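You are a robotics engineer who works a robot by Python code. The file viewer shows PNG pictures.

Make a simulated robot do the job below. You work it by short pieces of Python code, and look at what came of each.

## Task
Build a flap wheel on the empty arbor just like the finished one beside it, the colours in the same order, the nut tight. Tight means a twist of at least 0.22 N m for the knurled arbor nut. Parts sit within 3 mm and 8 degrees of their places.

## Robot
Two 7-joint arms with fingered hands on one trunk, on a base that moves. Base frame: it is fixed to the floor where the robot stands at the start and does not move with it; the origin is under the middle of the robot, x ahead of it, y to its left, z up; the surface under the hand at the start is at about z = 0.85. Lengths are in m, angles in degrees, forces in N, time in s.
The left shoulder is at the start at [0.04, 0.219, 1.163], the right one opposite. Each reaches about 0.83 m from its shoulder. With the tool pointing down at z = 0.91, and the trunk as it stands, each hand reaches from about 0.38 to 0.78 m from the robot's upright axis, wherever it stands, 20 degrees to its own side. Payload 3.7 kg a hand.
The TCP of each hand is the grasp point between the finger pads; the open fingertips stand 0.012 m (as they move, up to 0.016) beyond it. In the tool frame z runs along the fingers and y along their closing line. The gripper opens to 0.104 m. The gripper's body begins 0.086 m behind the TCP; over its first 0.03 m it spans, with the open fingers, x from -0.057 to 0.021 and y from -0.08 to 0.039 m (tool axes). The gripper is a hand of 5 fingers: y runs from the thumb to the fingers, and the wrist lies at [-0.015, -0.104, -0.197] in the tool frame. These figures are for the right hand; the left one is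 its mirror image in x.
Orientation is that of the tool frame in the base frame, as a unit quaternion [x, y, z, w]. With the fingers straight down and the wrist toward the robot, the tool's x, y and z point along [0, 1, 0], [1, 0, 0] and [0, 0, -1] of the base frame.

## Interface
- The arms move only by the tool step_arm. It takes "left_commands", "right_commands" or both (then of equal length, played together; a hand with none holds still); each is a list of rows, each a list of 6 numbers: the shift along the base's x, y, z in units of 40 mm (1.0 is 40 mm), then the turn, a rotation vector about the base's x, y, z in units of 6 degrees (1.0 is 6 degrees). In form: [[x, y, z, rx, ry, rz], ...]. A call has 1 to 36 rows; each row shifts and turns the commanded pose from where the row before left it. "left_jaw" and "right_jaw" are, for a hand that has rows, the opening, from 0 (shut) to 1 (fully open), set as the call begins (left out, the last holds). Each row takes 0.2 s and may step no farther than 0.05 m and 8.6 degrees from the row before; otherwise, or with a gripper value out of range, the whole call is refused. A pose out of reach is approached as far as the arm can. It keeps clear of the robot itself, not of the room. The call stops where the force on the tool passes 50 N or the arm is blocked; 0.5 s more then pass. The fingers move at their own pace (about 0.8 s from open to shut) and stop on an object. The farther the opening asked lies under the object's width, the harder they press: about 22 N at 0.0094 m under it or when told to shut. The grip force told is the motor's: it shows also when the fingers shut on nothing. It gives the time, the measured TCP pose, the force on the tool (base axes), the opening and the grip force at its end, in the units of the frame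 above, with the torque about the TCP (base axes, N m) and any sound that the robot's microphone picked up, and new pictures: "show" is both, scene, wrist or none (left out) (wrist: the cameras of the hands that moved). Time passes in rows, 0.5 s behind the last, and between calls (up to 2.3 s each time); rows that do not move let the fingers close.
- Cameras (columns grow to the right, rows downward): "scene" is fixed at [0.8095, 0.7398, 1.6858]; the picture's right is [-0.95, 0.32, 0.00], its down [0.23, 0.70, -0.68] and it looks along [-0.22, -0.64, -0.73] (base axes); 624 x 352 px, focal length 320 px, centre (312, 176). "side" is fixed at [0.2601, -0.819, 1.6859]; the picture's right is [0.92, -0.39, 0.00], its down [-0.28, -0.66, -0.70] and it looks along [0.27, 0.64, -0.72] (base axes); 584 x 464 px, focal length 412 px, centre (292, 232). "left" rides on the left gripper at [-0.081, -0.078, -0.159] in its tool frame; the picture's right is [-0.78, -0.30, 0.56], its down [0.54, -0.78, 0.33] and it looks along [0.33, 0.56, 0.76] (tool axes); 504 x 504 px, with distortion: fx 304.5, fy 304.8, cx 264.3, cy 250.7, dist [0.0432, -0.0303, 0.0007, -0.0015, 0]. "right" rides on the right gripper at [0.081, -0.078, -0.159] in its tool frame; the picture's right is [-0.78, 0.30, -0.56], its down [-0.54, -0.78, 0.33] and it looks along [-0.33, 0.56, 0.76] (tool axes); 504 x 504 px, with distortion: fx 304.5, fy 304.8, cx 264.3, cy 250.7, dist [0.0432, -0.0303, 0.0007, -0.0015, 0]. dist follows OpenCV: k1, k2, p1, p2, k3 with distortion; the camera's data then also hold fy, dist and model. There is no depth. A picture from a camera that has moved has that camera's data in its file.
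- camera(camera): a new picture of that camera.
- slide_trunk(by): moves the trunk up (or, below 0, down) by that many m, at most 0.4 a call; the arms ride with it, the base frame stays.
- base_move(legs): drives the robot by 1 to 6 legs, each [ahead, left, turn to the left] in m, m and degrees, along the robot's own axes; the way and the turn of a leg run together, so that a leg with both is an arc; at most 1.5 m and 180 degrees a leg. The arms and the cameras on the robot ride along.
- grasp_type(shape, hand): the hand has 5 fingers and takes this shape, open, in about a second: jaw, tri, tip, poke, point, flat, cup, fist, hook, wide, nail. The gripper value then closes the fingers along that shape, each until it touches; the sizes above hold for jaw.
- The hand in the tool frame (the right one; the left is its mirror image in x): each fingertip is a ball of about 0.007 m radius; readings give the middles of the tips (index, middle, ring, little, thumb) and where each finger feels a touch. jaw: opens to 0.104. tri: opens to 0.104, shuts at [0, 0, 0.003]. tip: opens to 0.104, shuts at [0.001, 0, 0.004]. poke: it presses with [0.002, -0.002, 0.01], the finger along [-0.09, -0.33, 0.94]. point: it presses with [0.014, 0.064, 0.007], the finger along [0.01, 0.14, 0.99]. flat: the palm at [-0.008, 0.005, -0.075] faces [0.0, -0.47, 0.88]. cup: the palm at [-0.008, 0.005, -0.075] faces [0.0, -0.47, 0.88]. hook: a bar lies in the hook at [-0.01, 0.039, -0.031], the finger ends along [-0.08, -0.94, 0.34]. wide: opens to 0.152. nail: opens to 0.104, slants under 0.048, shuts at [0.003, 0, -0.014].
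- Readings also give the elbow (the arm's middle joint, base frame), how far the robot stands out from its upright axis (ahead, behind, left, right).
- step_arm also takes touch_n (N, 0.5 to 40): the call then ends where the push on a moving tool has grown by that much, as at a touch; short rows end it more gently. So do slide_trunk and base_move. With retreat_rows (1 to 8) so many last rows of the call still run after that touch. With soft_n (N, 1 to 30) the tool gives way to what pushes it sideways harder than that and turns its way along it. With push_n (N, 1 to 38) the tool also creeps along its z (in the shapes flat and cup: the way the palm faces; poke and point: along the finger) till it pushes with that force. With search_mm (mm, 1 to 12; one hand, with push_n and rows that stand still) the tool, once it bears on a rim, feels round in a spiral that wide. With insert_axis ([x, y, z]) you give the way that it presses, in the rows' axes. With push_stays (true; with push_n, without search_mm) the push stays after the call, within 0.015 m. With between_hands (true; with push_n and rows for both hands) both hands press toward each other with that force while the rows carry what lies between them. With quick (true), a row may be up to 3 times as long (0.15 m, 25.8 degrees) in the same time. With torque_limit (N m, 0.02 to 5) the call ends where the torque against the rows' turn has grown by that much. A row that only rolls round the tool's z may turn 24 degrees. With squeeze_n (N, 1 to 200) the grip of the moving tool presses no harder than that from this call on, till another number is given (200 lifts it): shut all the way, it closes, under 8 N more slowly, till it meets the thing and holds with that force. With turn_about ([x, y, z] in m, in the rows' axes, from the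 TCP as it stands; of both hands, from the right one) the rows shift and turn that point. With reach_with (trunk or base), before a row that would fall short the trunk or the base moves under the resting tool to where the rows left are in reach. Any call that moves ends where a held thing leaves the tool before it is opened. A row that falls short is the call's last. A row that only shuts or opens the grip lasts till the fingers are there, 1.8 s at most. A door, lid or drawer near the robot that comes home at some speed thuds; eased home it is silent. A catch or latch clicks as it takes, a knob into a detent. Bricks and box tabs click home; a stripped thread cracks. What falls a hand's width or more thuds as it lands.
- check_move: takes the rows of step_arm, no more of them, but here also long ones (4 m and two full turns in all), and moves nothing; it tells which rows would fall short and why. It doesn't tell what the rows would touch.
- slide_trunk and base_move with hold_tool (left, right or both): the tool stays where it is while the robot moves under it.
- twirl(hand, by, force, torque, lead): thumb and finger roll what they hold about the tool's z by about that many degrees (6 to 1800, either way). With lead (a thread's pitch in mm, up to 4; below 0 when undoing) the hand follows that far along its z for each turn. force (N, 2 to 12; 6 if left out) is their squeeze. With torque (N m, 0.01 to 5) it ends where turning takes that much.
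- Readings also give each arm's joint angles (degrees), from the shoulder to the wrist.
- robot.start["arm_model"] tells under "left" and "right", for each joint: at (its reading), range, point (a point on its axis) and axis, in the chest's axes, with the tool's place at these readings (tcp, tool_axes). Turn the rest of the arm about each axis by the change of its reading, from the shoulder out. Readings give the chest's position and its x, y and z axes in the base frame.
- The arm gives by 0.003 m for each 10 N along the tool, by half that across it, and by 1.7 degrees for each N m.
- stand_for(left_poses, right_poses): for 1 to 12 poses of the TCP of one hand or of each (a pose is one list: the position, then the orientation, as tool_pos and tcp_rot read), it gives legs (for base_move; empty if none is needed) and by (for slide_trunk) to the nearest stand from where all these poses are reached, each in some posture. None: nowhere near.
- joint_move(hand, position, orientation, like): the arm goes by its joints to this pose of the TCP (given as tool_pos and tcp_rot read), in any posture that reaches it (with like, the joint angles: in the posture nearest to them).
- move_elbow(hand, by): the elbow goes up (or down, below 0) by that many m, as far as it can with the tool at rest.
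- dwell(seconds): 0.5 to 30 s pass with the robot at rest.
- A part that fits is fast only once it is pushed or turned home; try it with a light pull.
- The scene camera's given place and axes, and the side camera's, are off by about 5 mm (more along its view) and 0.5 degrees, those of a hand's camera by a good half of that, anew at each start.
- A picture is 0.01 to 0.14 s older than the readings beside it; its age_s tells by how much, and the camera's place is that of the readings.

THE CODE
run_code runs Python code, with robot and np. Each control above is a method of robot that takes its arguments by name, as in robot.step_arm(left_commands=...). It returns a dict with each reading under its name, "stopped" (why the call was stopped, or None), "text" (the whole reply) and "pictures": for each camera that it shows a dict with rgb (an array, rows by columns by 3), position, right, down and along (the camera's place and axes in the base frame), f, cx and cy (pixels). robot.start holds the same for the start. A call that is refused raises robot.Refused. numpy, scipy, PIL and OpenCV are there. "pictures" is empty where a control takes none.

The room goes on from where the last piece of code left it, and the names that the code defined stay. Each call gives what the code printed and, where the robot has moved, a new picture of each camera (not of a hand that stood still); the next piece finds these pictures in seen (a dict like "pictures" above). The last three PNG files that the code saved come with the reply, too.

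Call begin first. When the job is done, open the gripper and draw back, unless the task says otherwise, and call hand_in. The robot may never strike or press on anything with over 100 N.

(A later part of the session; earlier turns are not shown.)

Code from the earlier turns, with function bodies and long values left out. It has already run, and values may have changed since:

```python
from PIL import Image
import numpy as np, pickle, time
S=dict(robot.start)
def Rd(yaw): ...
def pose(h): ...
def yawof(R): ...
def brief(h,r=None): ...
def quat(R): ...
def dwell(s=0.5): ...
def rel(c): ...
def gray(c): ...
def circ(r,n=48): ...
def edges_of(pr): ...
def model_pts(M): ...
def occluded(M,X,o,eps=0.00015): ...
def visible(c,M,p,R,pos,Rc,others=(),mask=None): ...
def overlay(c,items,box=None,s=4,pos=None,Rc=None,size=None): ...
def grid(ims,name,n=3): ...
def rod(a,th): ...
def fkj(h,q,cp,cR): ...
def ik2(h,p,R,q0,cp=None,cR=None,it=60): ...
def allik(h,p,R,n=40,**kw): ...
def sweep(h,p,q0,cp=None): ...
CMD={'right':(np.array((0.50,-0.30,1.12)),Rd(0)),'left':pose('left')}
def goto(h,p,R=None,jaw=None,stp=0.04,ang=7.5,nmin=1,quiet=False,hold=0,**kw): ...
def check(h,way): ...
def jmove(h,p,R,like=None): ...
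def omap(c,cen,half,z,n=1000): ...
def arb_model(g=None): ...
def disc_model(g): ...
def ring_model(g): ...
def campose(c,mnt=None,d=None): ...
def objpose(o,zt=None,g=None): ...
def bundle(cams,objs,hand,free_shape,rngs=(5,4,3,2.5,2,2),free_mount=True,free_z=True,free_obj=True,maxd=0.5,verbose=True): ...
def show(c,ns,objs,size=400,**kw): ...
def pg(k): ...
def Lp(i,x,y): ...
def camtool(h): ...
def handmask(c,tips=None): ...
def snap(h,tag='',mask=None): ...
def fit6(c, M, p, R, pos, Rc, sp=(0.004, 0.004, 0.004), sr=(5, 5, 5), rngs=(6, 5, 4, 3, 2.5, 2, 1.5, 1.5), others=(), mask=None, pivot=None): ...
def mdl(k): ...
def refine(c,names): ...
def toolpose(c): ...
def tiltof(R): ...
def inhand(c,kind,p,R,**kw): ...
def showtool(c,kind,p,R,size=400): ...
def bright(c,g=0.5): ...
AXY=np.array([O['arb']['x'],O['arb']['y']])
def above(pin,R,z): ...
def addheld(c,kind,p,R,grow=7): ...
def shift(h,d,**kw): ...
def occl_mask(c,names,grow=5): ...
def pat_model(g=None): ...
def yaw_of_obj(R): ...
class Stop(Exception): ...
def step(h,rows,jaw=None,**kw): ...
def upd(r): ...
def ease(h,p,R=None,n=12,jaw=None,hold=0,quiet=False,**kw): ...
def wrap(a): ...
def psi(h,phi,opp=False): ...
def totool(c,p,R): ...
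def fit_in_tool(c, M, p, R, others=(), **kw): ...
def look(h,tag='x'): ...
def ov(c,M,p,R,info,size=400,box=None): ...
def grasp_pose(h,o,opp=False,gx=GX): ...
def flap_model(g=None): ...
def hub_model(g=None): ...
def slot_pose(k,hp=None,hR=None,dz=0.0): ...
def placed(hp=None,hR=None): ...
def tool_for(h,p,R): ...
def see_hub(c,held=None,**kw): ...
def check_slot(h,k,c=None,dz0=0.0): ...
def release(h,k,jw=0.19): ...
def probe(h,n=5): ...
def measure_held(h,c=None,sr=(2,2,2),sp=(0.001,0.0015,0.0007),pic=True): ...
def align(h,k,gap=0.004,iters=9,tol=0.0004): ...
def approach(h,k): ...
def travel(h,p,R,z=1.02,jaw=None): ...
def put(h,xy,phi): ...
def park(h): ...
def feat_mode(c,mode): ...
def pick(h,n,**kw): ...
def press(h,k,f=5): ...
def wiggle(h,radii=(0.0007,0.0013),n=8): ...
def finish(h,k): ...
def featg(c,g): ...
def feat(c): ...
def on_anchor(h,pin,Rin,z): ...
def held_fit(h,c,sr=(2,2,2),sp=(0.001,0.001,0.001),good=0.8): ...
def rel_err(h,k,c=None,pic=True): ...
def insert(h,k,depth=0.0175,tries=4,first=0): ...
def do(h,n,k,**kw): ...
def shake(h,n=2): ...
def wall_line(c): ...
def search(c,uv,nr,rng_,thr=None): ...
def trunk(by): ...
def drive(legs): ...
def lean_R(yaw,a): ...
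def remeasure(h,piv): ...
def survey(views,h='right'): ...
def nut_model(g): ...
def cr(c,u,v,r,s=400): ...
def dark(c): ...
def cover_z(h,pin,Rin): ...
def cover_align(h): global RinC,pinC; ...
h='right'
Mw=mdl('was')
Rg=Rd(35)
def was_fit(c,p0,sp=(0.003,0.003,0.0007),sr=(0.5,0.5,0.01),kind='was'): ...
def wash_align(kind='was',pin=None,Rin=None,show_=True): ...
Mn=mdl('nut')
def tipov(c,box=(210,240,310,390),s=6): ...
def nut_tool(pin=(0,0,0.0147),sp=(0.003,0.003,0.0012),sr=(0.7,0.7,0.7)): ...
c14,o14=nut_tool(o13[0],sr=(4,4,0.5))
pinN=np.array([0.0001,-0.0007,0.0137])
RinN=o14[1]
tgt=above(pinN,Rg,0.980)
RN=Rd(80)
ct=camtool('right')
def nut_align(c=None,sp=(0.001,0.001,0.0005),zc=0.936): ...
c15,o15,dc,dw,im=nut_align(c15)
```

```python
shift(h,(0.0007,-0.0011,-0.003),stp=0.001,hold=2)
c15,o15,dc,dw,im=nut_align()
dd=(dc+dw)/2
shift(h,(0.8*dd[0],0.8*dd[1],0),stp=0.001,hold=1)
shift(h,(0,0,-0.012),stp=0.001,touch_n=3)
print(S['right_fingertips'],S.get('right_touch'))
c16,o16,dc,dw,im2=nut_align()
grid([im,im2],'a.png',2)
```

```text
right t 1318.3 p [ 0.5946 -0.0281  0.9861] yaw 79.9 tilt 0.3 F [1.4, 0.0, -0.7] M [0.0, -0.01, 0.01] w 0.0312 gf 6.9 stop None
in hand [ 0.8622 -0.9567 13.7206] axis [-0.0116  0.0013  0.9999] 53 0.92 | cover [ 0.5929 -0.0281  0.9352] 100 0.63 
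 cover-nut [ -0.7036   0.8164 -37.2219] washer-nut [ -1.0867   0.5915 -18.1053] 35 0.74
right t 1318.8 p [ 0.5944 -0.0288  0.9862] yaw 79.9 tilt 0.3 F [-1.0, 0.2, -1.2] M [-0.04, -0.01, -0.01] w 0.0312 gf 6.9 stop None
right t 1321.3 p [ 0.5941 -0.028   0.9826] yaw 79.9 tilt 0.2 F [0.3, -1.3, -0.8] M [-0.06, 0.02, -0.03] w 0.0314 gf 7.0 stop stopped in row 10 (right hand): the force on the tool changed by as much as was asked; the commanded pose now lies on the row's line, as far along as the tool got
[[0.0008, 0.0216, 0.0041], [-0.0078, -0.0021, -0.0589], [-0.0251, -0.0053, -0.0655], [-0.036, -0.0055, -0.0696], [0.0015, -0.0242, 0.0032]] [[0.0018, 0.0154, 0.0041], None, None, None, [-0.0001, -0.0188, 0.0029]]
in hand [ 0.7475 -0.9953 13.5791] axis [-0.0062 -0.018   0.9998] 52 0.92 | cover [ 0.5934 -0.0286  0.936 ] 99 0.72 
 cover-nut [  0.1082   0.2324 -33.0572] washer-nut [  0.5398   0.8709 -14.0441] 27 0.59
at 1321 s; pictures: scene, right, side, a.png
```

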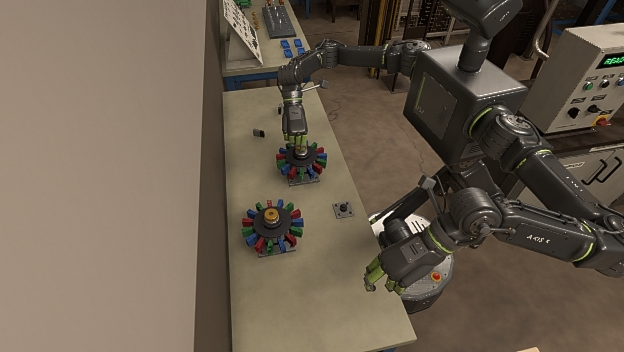

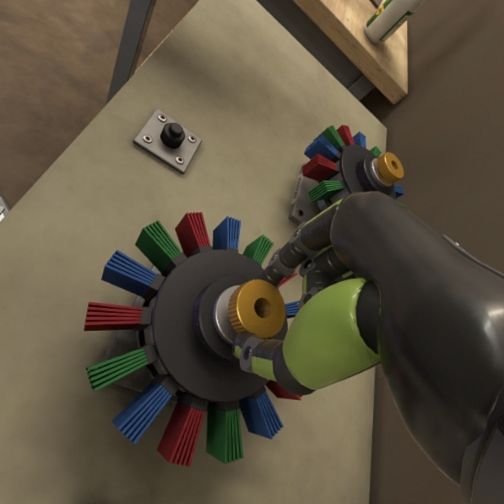

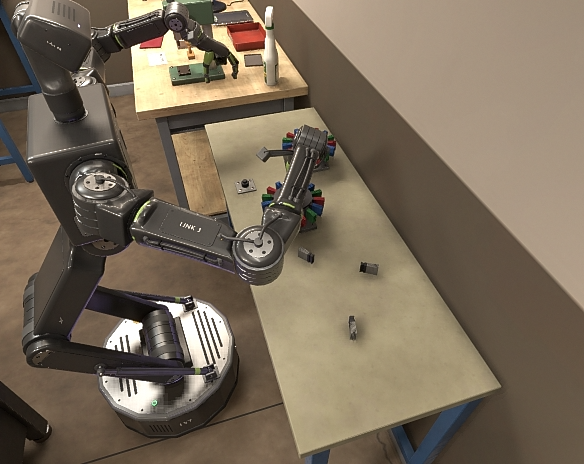

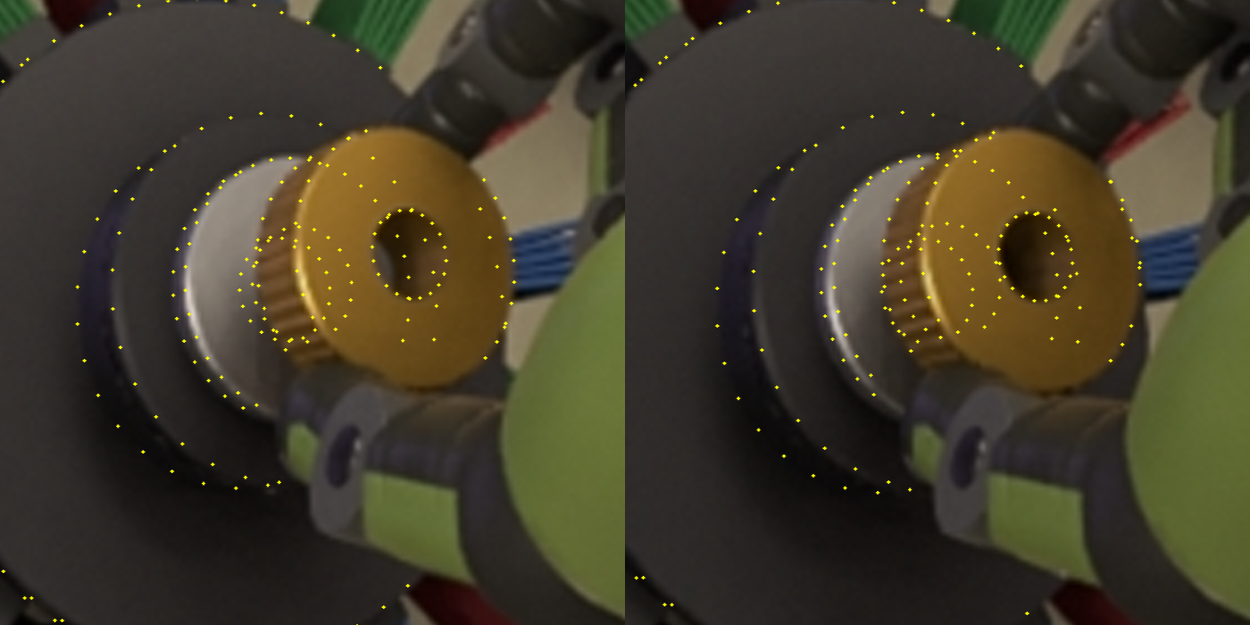

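```python
def wturn(deg,n=None,**kw):
    n=n or max(1,int(np.ceil(abs(deg)/5)))
    p,R=pose(h)
    ab=R@np.array([0.0006,-0.0009,0.0])
    rows=[[0,0,0,0,0,deg/n/6]]*n+[[0]*6]*kw.pop('hold',2)
    r=robot.step_arm(right_commands=rows,turn_about=[float(x) for x in ab],**kw)
    upd(r); CMD[h]=pose(h); brief(h)
    print('  ',r['text'].split('\n')[0][:300], '| heard',r.get('heard'))
    return r
r=wturn(0,n=3,push_n=3)
print(r['text'])
r=wturn(-60,push_n=3,torque_limit=0.25)
print(S['right_fingertips'],S.get('right_touch'))
c17,o17,dc,dw,im2=nut_align()
grid([im2],'a.png',1)
```

```text
right t 1322.5 p [ 0.5937 -0.0281  0.9824] yaw 79.9 tilt 0.3 F [-0.5, -1.5, 2.1] M [0.04, 0.02, 0.02] w 0.0288 gf 7.2 stop None
   t: 1322.5 | heard None
t: 1322.5
left_tool_pos: [0.5584, 0.4998, 1.0605]
left_tcp_rot: [0.708, 0.706, 0.0, 0.002]
left_force: [-0.6, 0.7, -0.5]
left_mean force: [0.22, -0.22, -0.07]
left_moment: [0.02, 0.01, 0.01]
left_width: 0.0776
left_finger_force: 0.0
left_shape: tri
left_fingertips: [[-0.0074, 0.0436, 0.0042], [0.0081, 0.0451, 0.0046], [0.0258, -0.0075, -0.0555], [0.0372, -0.0084, -0.0624], [0.0, -0.0462, 0.0029]]
left_joint angles: [102.8, 86.2, -84.9, 110.1, 81.8, -72.4, 25.0]
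left_elbow: [0.1882, 0.615, 1.1726]
right_tool_pos: [0.5937, -0.0281, 0.9824]
right_tcp_rot: [0.088, 0.996, 0.001, 0.002]
right_force: [-0.5, -1.5, 2.1]
right_mean force: [0.24, -1.4, 1.59]
right_moment: [0.04, 0.02, 0.02]
right_width: 0.0288
right_finger_force: 7.2
right_shape: tip
right_fingertips: [[-0.0001, 0.0209, 0.004], [-0.0078, -0.0021, -0.0589], [-0.0251, -0.0053, -0.0655], [-0.036, -0.0055, -0.0696], [0.0015, -0.0242, 0.0032]]
right_touch: [[0.0004, 0.0165, 0.0043], -, -, -, [-0.0002, -0.0191, 0.0029]]
right_joint angles: [77.9, 43.6, -69.6, 96.3, 100.6, -70.1, -30.8]
right_elbow: [0.388, -0.3427, 1.1172]
right joints allow a turn about the tool's z of: [190.0, -140.0]
trunk travel left (down, up): [-0.399, 0.073]
robot x, y, heading: [0.1104, 0.0795, 0.1]
stands out: [0.548, 0.345, 0.598, 0.498]
chest position: [0.1111, 0.0817, 1.1618]
chest axes: [[1.0, 0.0019, -0.0015], [-0.0019, 1.0, -0.0008], [0.0014, 0.0008, 1.0]]
right t 1325.5 p [ 0.5948 -0.0292  0.9817] yaw 20.2 tilt 0.5 F [-2.6, -0.7, 2.0] M [0.02, 0.04, 0.02] w 0.0289 gf 7.3 stop None
   t: 1325.5 | heard None
[[-0.0002, 0.0209, 0.0044], [-0.0078, -0.0021, -0.0589], [-0.0251, -0.0053, -0.0655], [-0.036, -0.0055, -0.0696], [-0.0014, -0.0247, 0.0023]] [[0.0001, 0.0156, 0.0037], None, None, None, [-0.0008, -0.0196, 0.0025]]
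in hand [-0.0969 -1.2833 13.494 ] axis [-0.0267 -0.0107  0.9996] 50 0.88 | cover [ 0.5933 -0.0301  0.936 ] 99 0.71 
 cover-nut [ -0.4874  -0.316  -32.1587] washer-nut [  0.4327  -0.31   -13.0757] 29 0.66
at 1326 s; pictures: scene, right, side, a.png
```

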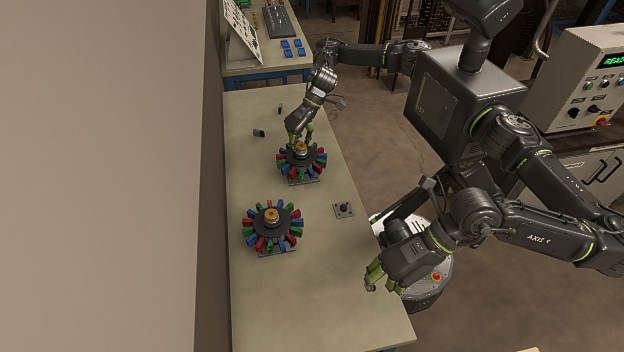

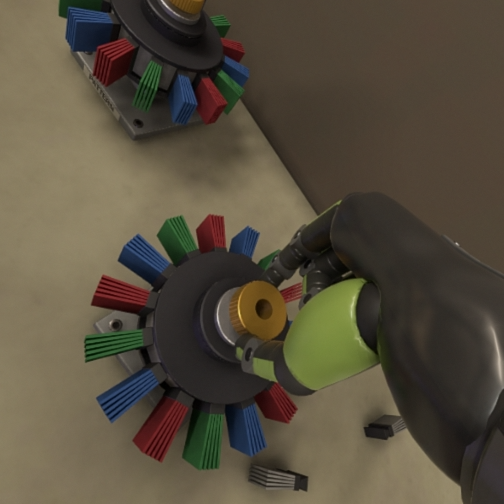

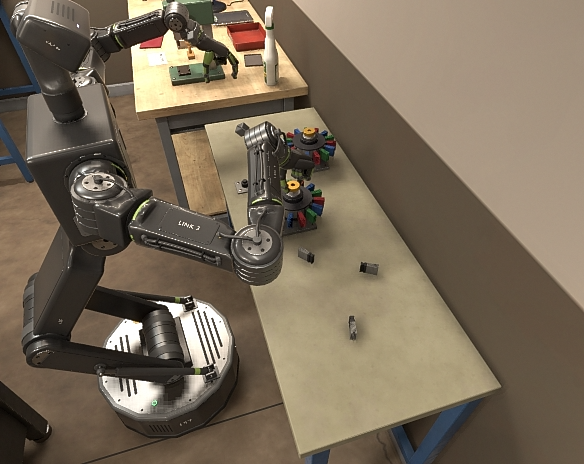

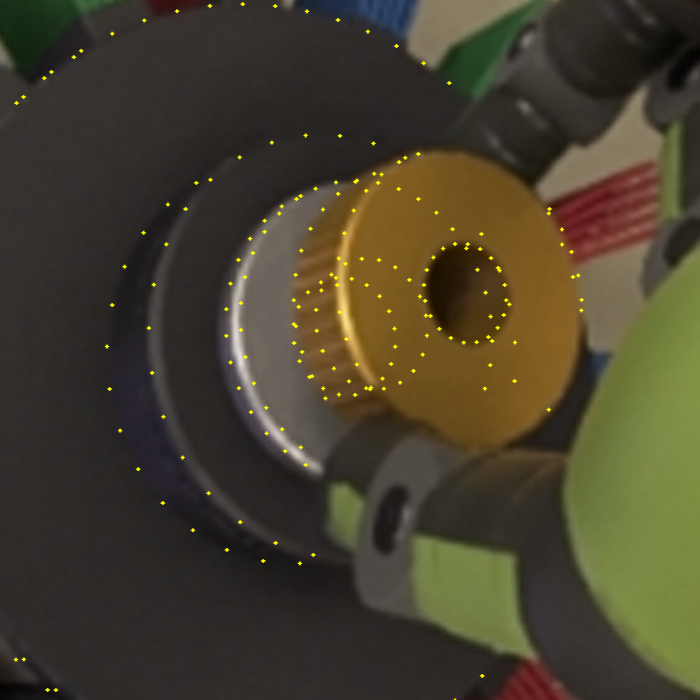

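```python
shift(h,(-0.0007,-0.0002,0),stp=0.001)
for i in range(2):
    r=wturn(-50,push_n=3,torque_limit=0.25)
    print(r.get('right_mean force'),S['right_fingertips'][0],S['right_fingertips'][4],S.get('right_touch'))
    c17,o17,dc,dw,im2=nut_align()
grid([im2],'a.png',1)
```

```text
right t 1325.9 p [ 0.5946 -0.0293  0.9816] yaw 20.2 tilt 0.5 F [-1.0, -0.2, 2.5] M [0.0, 0.02, 0.03] w 0.0289 gf 7.2 stop None
right t 1328.5 p [ 0.5929 -0.0296  0.9823] yaw -29.8 tilt 0.4 F [1.2, 0.4, 2.1] M [-0.03, -0.01, 0.04] w 0.0291 gf 7.0 stop None
   t: 1328.5 | heard None
[0.49, -0.11, 2.38] [-0.0006, 0.0213, 0.0046] [-0.0011, -0.0239, 0.003] [[0.0001, 0.017, 0.0041], None, None, None, [0.0005, -0.0179, 0.003]]
in hand [-0.039 -0.26  13.337] axis [-0.0223  0.0157  0.9996] 50 0.9 | cover [ 0.5921 -0.0299  0.9366] 99 0.77 
 cover-nut [ -0.6653  -0.3483 -32.3141] washer-nut [  0.0988  -0.9334 -13.248 ] 29 0.62
right t 1331.6 p [ 0.5922 -0.0312  0.9794] yaw -79.9 tilt 0.4 F [-2.3, 0.6, 1.4] M [0.02, 0.04, 0.0] w 0.0314 gf 6.8 stop None
   t: 1331.6 | heard None
[0.78, 0.27, 1.7] [-0.0006, 0.0213, 0.0046] [-0.0011, -0.0239, 0.003] [[0.0013, 0.0164, 0.0034], None, None, None, [-0.0002, -0.0175, 0.003]]
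in hand [ 0.1506 -0.2747 13.2618] axis [0.0026 0.0367 0.9993] 50 0.84 | cover [ 0.5917 -0.0306  0.935 ] 99 0.72 
 cover-nut [ -0.5515   0.4088 -31.1601] washer-nut [ -0.2692  -0.4771 -12.0762] 29 0.59
at 1332 s; pictures: scene, right, side, a.png
```

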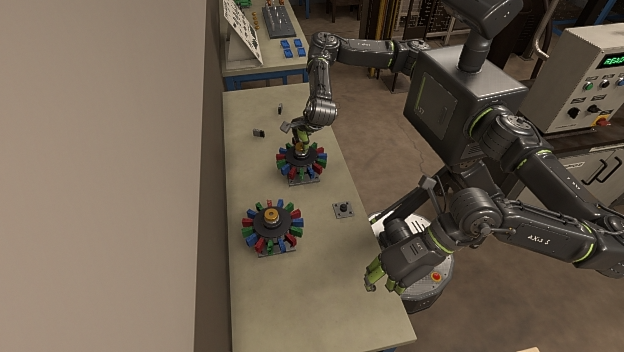

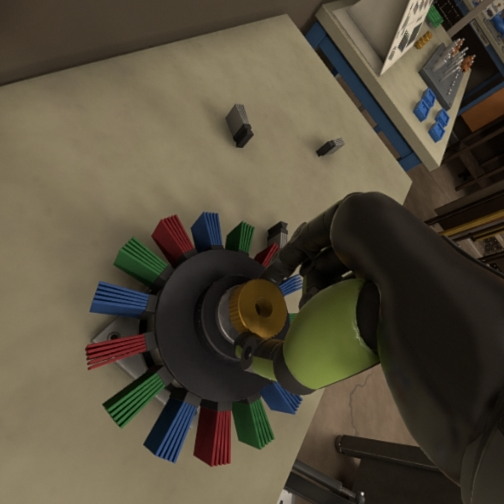

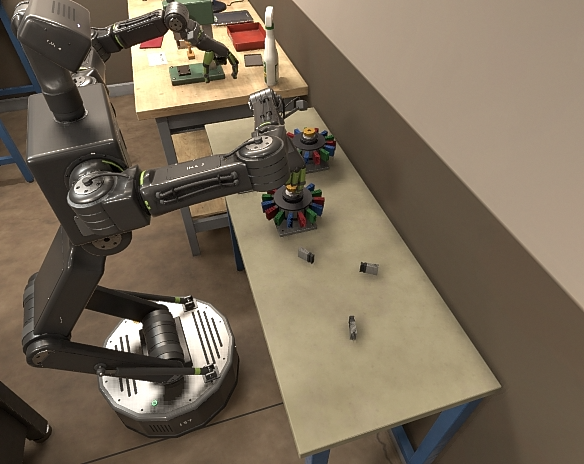

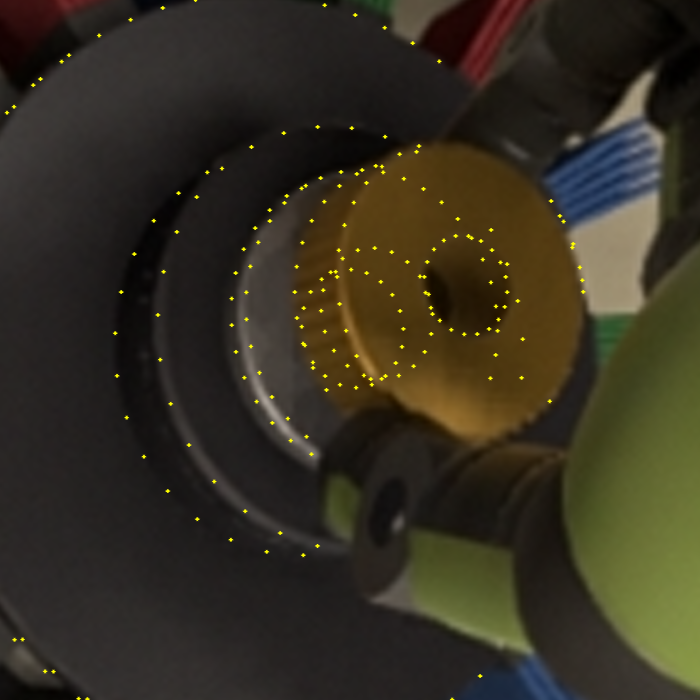

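```python
for i in range(4):
    shift(h,(0,0,0.0007),stp=0.001,hold=3,quiet=True)
    print(pose(h)[0],S['right_force'],S.get('right_mean force'))
    if S['right_mean force'][2]<-3: break
```

```text
[ 0.5923 -0.0312  0.9795] [-0.7, 1.0, 0.3] [-0.65, -0.18, 0.27]
[ 0.5922 -0.031   0.9799] [-0.2, -0.3, -2.0] [-0.19, -0.38, -1.17]
[ 0.592  -0.03    0.9809] [-0.2, -1.6, -2.0] [-0.35, -1.04, -1.72]
[ 0.5925 -0.0291  0.9808] [0.6, -0.5, -5.1] [-0.31, -0.51, -4.23]
at 1335 s; pictures: scene, side
```

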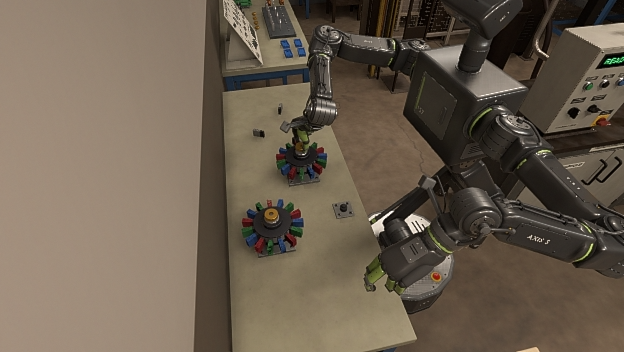

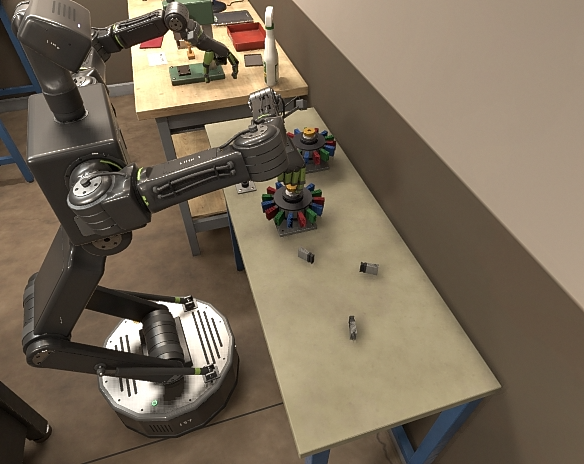

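```python
shift(h,(0,0,-0.0017),stp=0.001,hold=2)
step(h,[[0]*6]*4,0.46)
pN=CMD[h][0].copy()
goto(h,(0.5935,-0.0290,0.9805),Rd(35),ang=7,stp=0.002,hold=2,touch_n=5)
def nut_free(z0):
    c=look(h)
    tp,tR=c['tp'],c['tR']; pos=tp+tR@ct[0]; Rc=tR@ct[1]
    pc,Rcv,info=fit6(dark(c),mdl('db'),np.array([AXY[0],AXY[1],0.936]),np.eye(3),pos,Rc,sp=(0.003,0.003,0.0008),sr=(0.5,0.5,0.01),others=[(Mn,np.array([AXY[0],AXY[1],z0]),np.eye(3)),(Mw,np.array([AXY[0],AXY[1],0.9545]),np.eye(3))])
    pn,Rn,i2=fit6(c,Mn,np.array([pc[0],pc[1],z0]),np.eye(3),pos,Rc,sp=(0.0003,0.0003,0.004),sr=(1,1,0.01))
    print('cover',pc,info['inl'],'nut-cover',(pn-pc)*1000,'axis',Rn[:,2],i2['n'],i2['inl'],'nut in tool',tR.T@(pn-tp)*1000)
    im=overlay(c,[(Mn,pn,Rn),(mdl('db'),pc,Rcv)],pos=pos,Rc=Rc,size=700,box=(170,250,310,390))
    return c,pn,tR.T@(pn-tp),im
c18,pn,pt,im=nut_free(0.967)
grid([im],'a.png',1)
```

```text
right t 1336.1 p [ 0.5928 -0.0295  0.9804] yaw -80.0 tilt 0.5 F [-1.1, 0.1, -2.0] M [0.01, -0.03, 0.01] w 0.0305 gf 7.0 stop None
right t 1341.9 p [ 0.5944 -0.0287  0.9798] yaw 34.7 tilt 0.1 F [0.1, -0.5, 0.4] M [0.0, -0.03, 0.05] w 0.0482 gf 0.1 stop None
cover [ 0.5929 -0.0302  0.9352] 0.73 nut-cover [-0.1336  0.0036 31.6412] axis [-0.0068  0.0062  1.    ] 68 0.91 nut in tool [-0.3318 -2.1807 12.9411]
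at 1342 s; pictures: scene, right, side, a.png
```

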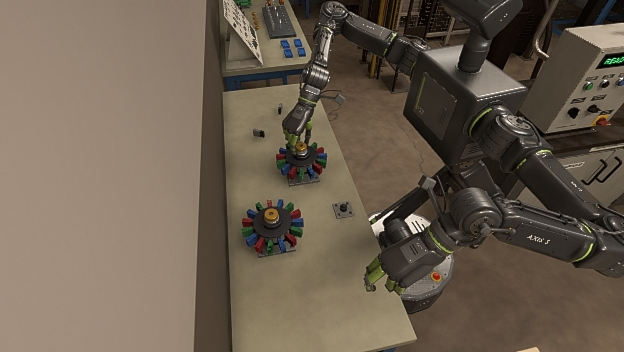

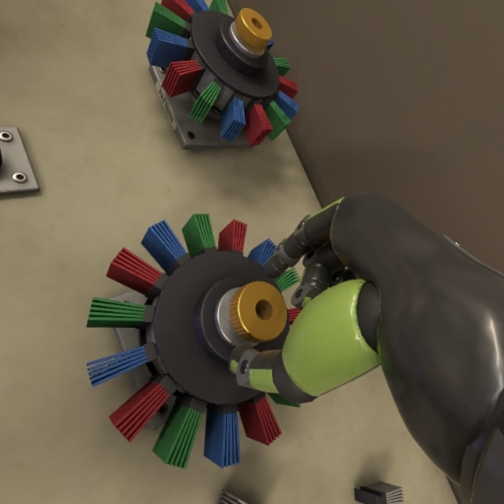

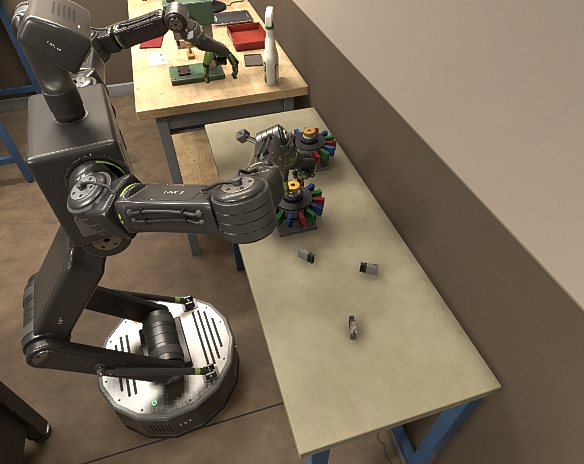

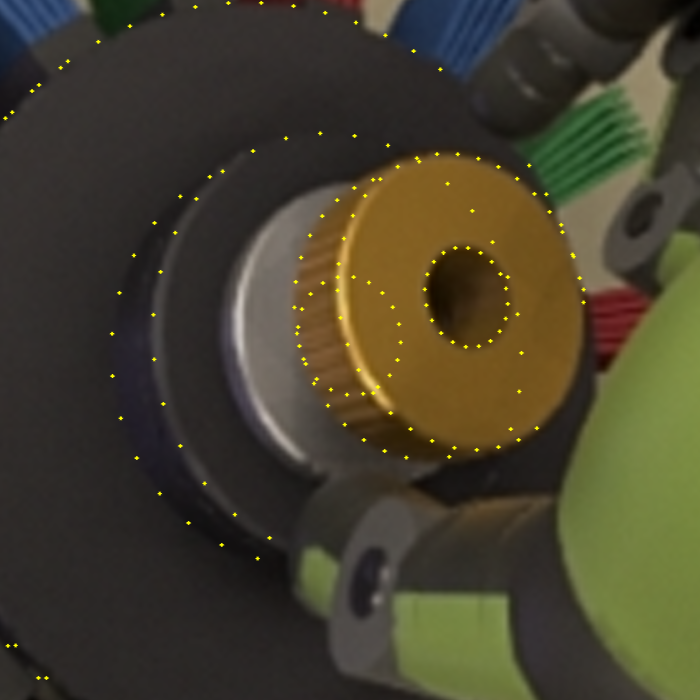

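```python
shift(h,Rd(35)@np.array([-0.0003,-0.0013,0.0]),stp=0.001,hold=1)
r=robot.twirl(hand='right',by=360,force=6,torque=0.12,lead=1.75)
upd(r); CMD[h]=pose(h); brief(h)
print({k:v for k,v in r.items() if not k.startswith(('left_','chest','pictures','text','right_j','right_e'))})
print(r['text'][:500])
c18,pn,pt,im=nut_free(pn[2]-0.002)
grid([im],'a.png',1)
```

```text
right t 1342.6 p [ 0.5928 -0.0287  0.9797] yaw 35.2 tilt 0.2 F [-0.3, -0.3, 0.4] M [0.02, 0.02, -0.01] w 0.0482 gf 0.1 stop None
right t 1365.8 p [ 0.5924 -0.029   0.9789] yaw 35.1 tilt 0.1 F [0.6, -0.2, -0.6] M [0.01, -0.04, 0.0] w 0.0335 gf 0.1 stop None
{'stopped': None, 't': 1365.8, 'right_tool_pos': [0.5924, -0.029, 0.9789], 'right_tcp_rot': [0.461, 0.887, -0.001, 0.0], 'right_force': [0.6, -0.2, -0.6], 'right_mean force': [0.24, 0.06, 0.12], 'right_moment': [0.01, -0.04, 0.0], 'right_width': 0.0335, 'right_finger_force': 0.1, 'right_shape': 'tip', 'right_fingertips': [[0.0074, 0.025, 0.0045], [-0.0085, -0.0036, -0.0517], [-0.0238, -0.0057, -0.0587], [-0.0362, -0.0073, -0.0648], [-0.0077, -0.0258, 0.0033]], 'trunk travel left (down, up)': [-0.399, 0.073], 'robot x, y, heading': [0.1104, 0.0795, 0.1], 'stands out': [0.537, 0.345, 0.598, 0.503], 'fingers rolled': 360.0, 'strokes': 10}
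t: 1365.8
left_tool_pos: [0.5585, 0.5001, 1.0603]
left_tcp_rot: [0.708, 0.706, 0.0, 0.002]
left_force: [-0.2, -0.5, 0.9]
left_mean force: [-0.03, -0.07, -0.19]
left_moment: [0.04, 0.0, 0.01]
left_width: 0.0776
left_finger_force: 0.1
left_shape: tri
left_fingertips: [[-0.0074, 0.0436, 0.0042], [0.0081, 0.0451, 0.0046], [0.0258, -0.0075, -0.0555], [0.0372, -0.0084, -0.0624], [0.0, -0.0462, 0.0029]]
left_joint angles: [102.9, 86.1, -84.8, 110.0, 81.9, -72.5, 25.0]
left_elbow: [0.1885, 0.614, 1.1705
cover [ 0.5923 -0.0294  0.9356] 0.76 nut-cover [-0.0755 -0.0114 29.34  ] axis [-0.0081  0.0037  1.    ] 61 0.95 nut in tool [-0.2293 -0.4047 13.9187]
at 1366 s; pictures: scene, right, side, a.png
```

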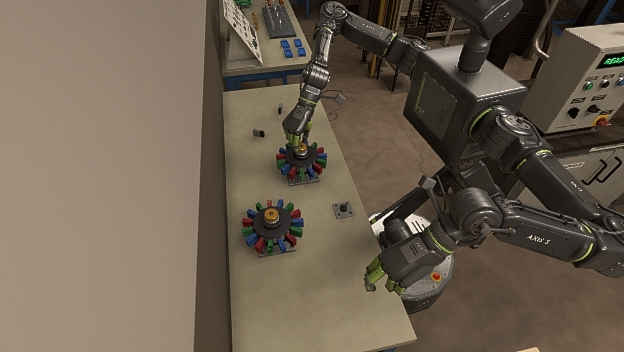

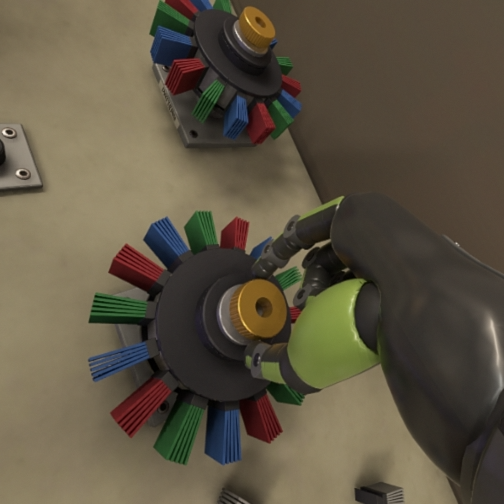

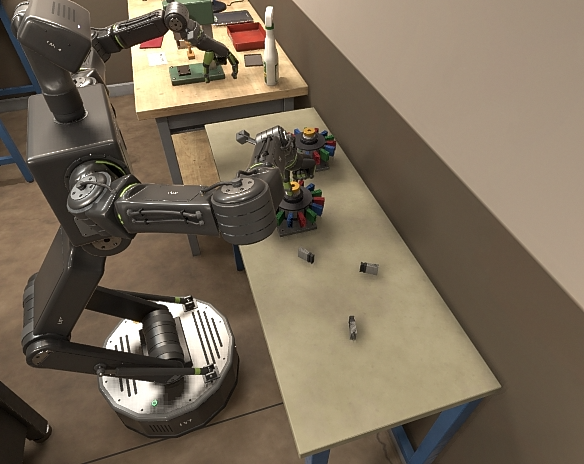

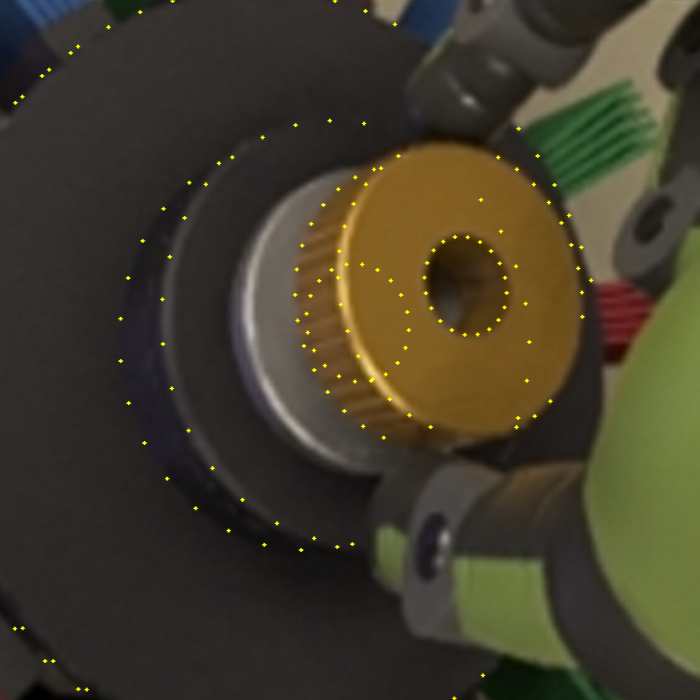

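```python
def tw(**kw):
    r=robot.twirl(hand='right',**kw)
    upd(r); CMD[h]=pose(h); brief(h)
    print({k:v for k,v in r.items() if not k.startswith(('left_','chest','pictures','text','right_j','right_e','trunk','stands','robot','right_t','right_f'))})
    return r
r=tw(by=900,force=6,torque=0.12,lead=2.2)
c18,pn,pt,im=nut_free(0.962)
grid([im],'a.png',1)
```

```text
right t 1413.7 p [ 0.5934 -0.0277  0.9751] yaw 15.7 tilt 0.4 F [1.0, 0.2, -0.2] M [-0.02, 0.01, 0.05] w 0.0413 gf 0.1 stop the twist at the wrist rose to the torque asked for
{'stopped': 'the twist at the wrist rose to the torque asked for', 't': 1413.7, 'right_mean force': [0.16, -0.02, -0.2], 'right_moment': [-0.02, 0.01, 0.05], 'right_width': 0.0413, 'right_shape': 'tip', 'fingers rolled': 626.0, 'strokes': 17}
cover [ 0.5926 -0.0292  0.9356] 0.76 nut-cover [-0.0862  0.1132 25.894 ] axis [-0.0041  0.0088  1.    ] 55 0.93 nut in tool [-1.1247 -1.1775 13.6354]
at 1414 s; pictures: scene, right, side, a.png
```

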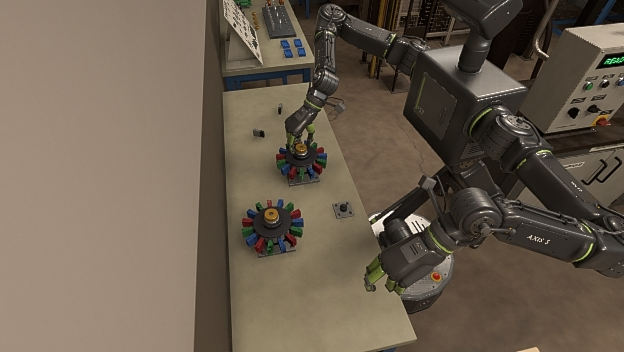

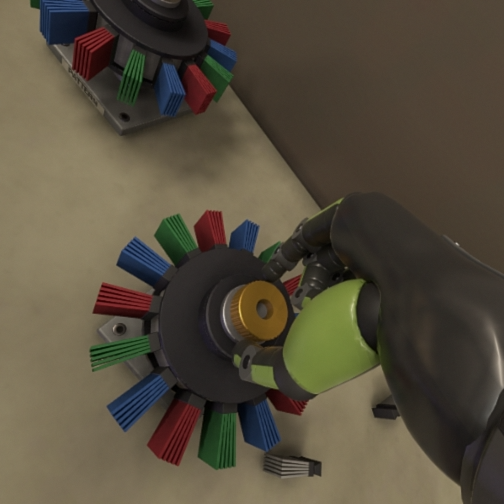

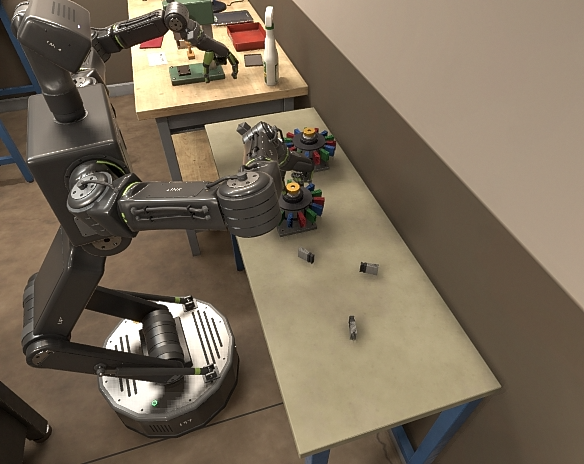

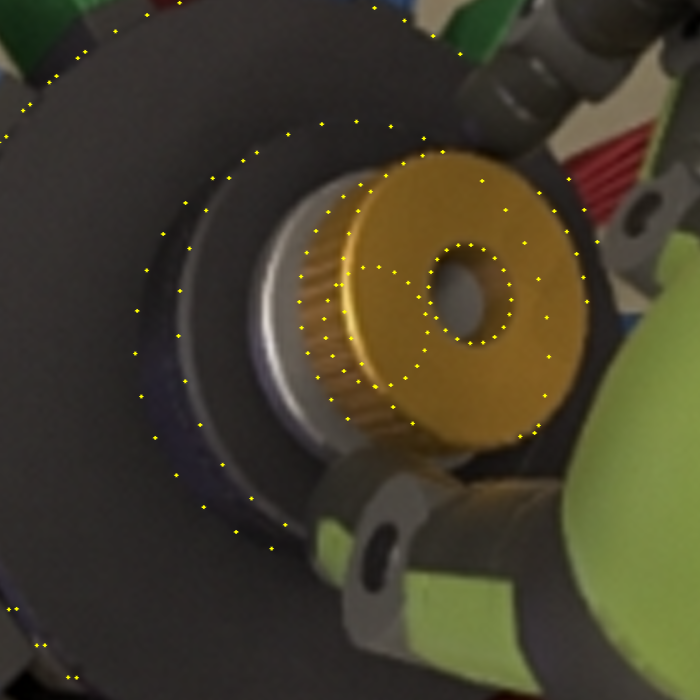

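```python
def meanM(n=6):
    Ms=[];Fs=[]
    for i in range(n):
        dwell(0.5); Ms.append(S['right_moment']); Fs.append(S['right_mean force'])
    return np.mean(Ms,0),np.mean(Fs,0)
R_=pose(h)[1]
step(h,[[0]*6]*3,0.45)
shift(h,R_@np.array([-0.0011,-0.0004,0.0005]),stp=0.001,hold=1)
M0,F0=meanM(8); print('zero',M0,F0)
step(h,[[0]*6]*6,0.0,squeeze_n=16)
brief(h); print(S['right_fingertips'],S.get('right_touch'))
print(meanM(4))
log=[]
for i in range(6):
    r=robot.step_arm(right_commands=[[0,0,0,0,0,-1.5/6]]*2+[[0]*6],torque_limit=0.25); upd(r); CMD[h]=pose(h)
    M,F=meanM(5)
    print(round(yawof(pose(h)[1]),1),M-M0,F,S['right_finger_force'],r['stopped'],r.get('heard'),S.get('right_touch'))
    if M[2]-M0[2]>0.28: break
```

```text
right t 1415.5 p [ 0.5943 -0.0304  0.9737] yaw 15.7 tilt 0.4 F [0.3, 0.3, -0.4] M [-0.01, 0.03, 0.0] w 0.0463 gf 0.1 stop None
zero [-0.      0.0138 -0.005 ] [ 0.035  -0.0513 -0.185 ]
right t 1421.5 p [ 0.5942 -0.0306  0.973 ] yaw 15.7 tilt 0.2 F [2.0, -2.1, -0.3] M [-0.04, -0.01, -0.06] w 0.0299 gf 15.6 stop None
[[0.0002, 0.0218, 0.0034], [-0.008, -0.003, -0.0566], [-0.025, -0.0062, -0.0634], [-0.0355, -0.0071, -0.0693], [0.0016, -0.0238, 0.0027]] [[0.0005, 0.0165, 0.0034], None, None, None, [0.0007, -0.0185, 0.0028]]
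(array([ 0.0175, -0.0325, -0.07  ]), array([ 2.05  , -1.0975,  0.0775]))
12.8 [ 0.01   -0.0297  0.011 ] [ 1.076 -0.12   0.094] 7.6 None None [[0.0008, 0.0163, 0.0036], None, None, None, [-0.0004, -0.0195, 0.0036]]
9.7 [ 0.002  -0.0258  0.077 ] [0.104 1.828 0.014] 16.2 None None [[0.0001, 0.016, 0.0036], None, None, None, [-0.0012, -0.0188, 0.0031]]
6.7 [-0.008  -0.0398  0.121 ] [ 0.582 -0.364  0.02 ] 16.1 None None [[0.0, 0.0166, 0.004], None, None, None, [-0.001, -0.0194, 0.0029]]
4.1 [ 0.018  -0.0278  0.245 ] [-0.646 -0.422  0.   ] 16.5 None None [[0.0, 0.0152, 0.0042], None, None, None, [0.0002, -0.02, 0.0035]]
1.0 [ 0.002  -0.0418  0.225 ] [0.238 0.116 0.078] 16.2 None None [[0.0, 0.0163, 0.0045], None, None, None, [0.0006, -0.0182, 0.0024]]
-1.8 [ 0.024  -0.0558  0.243 ] [-0.098  2.048  0.122] 15.8 None None [[-0.0005, 0.0158, 0.0048], None, None, None, [0.0001, -0.0182, 0.0022]]
at 1443 s; pictures: scene, right, side
```

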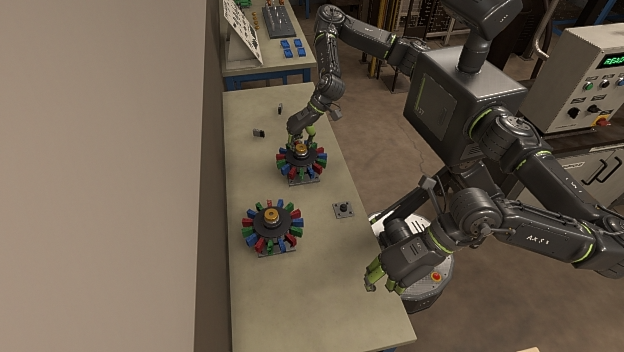

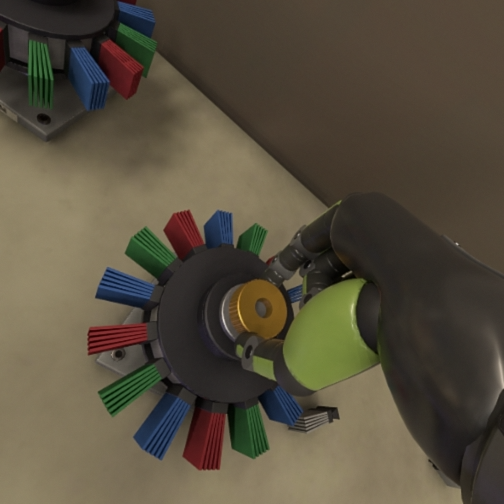

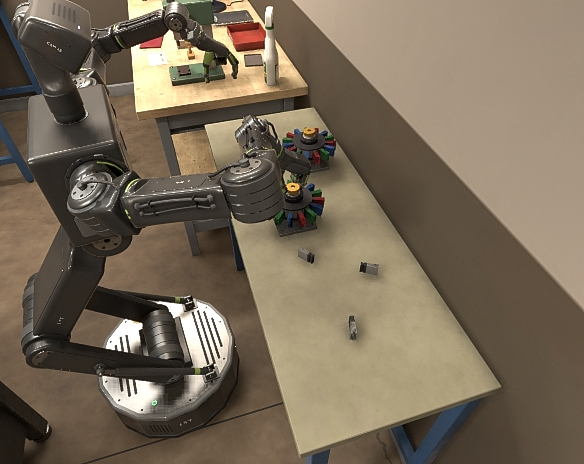

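```python
ims=[]
def knurl():
    c=look(h); return Image.fromarray(c['rgb'][270:350,215:295]).resize((560,560),Image.BICUBIC),c
im,cA=knurl(); ims.append(im)
for i in range(3):
    r=robot.step_arm(right_commands=[[0,0,0,0,0,-1.5/6]]*2+[[0]*6],torque_limit=0.2); upd(r); CMD[h]=pose(h)
    M,F=meanM(6)
    print(round(yawof(pose(h)[1]),1),M-M0,F,S['right_finger_force'],r['stopped'],r.get('heard'),S.get('right_touch'))
    im,cB=knurl(); ims.append(im)
    if M[2]-M0[2]>0.31: break
grid(ims,'a.png',2)
```

```text
-5.0 [ 0.01   -0.0837  0.285 ] [ 1.68    1.4267 -0.1183] 16.4 None None [[-0.0013, 0.0171, 0.0045], None, None, None, [0.0007, -0.0182, 0.0017]]
-7.9 [ 0.0167 -0.0454  0.3033] [0.0067 0.575  0.04  ] 16.0 None None [[-0.0012, 0.0166, 0.0042], None, None, None, [0.0007, -0.0179, 0.0018]]
-10.9 [ 0.015  -0.0471  0.3417] [ 0.52   -0.7883 -0.315 ] 15.8 None None [[-0.0011, 0.017, 0.0039], None, None, None, [0.0001, -0.0175, 0.0019]]
at 1454 s; pictures: scene, right, side, a.png
```

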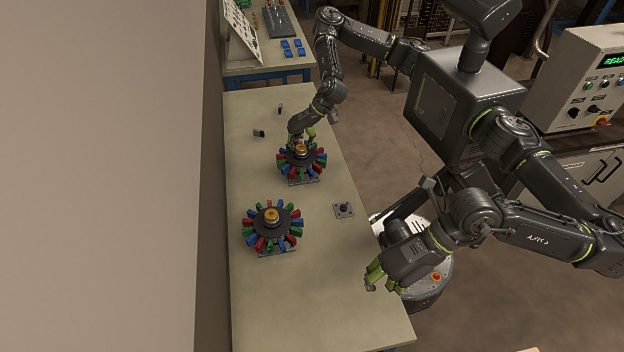

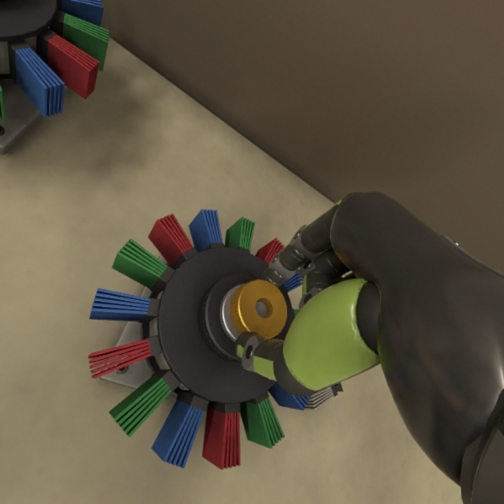

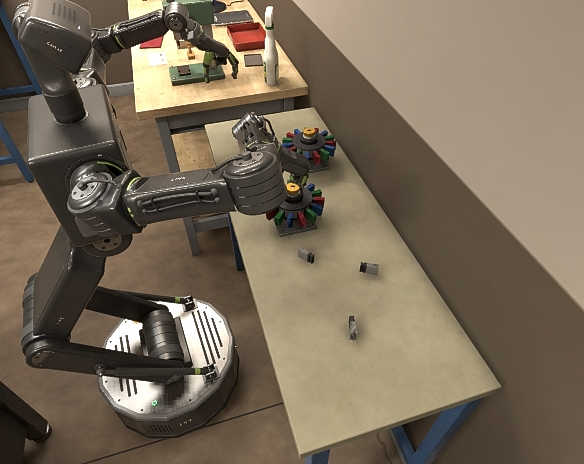

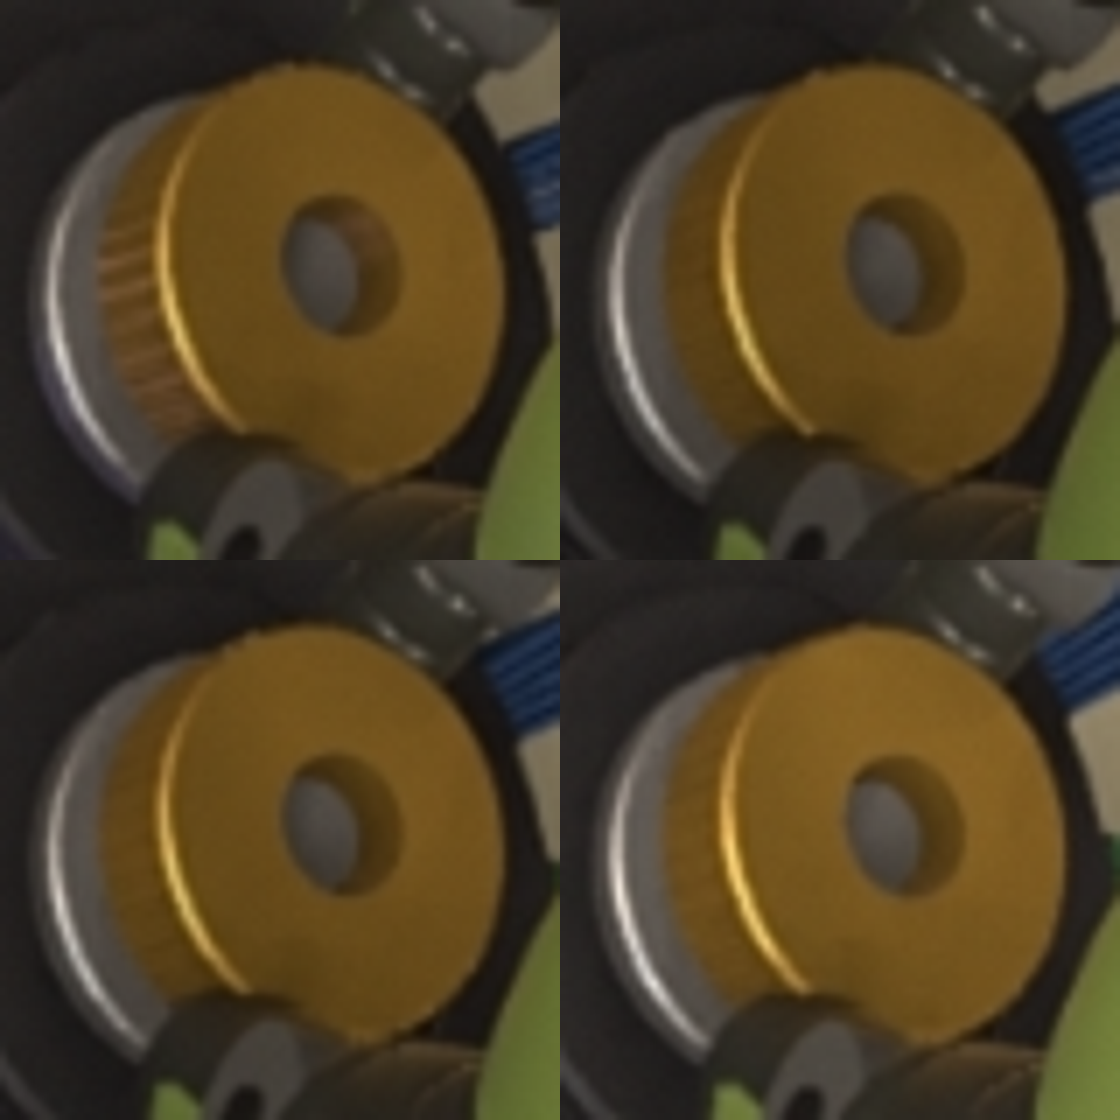

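```python
M,F=meanM(8); print('held',M-M0)
step(h,[[0]*6]*5,0.55)
brief(h); print(S.get('right_touch'))
M,F=meanM(6); print('free',M-M0)
shift(h,(0,0,0.035),stp=0.007,hold=1)
c19,pn,pt,im=nut_free(0.9615)
grid([im],'a.png',1)
```

```text
held [ 0.0075 -0.05    0.3337]
right t 1460.5 p [ 0.5926 -0.0301  0.9737] yaw -11.4 tilt 0.2 F [-0.6, -0.5, -0.3] M [0.05, 0.01, -0.02] w 0.0569 gf 0.1 stop None
None
free [-0.0167 -0.0287  0.005 ]
right t 1465.0 p [ 0.5928 -0.0306  1.0095] yaw -11.4 tilt 0.2 F [-0.2, 0.0, 0.3] M [0.03, 0.01, -0.01] w 0.0569 gf 0.1 stop None
cover [ 0.5917 -0.0306  0.9356] 0.84 nut-cover [ 0.0559  0.2667 25.9347] axis [-0.0048  0.0125  0.9999] 74 1.0 nut in tool [ 0.1211 -0.9035 47.9907]
at 1465 s; pictures: scene, right, side, a.png
```

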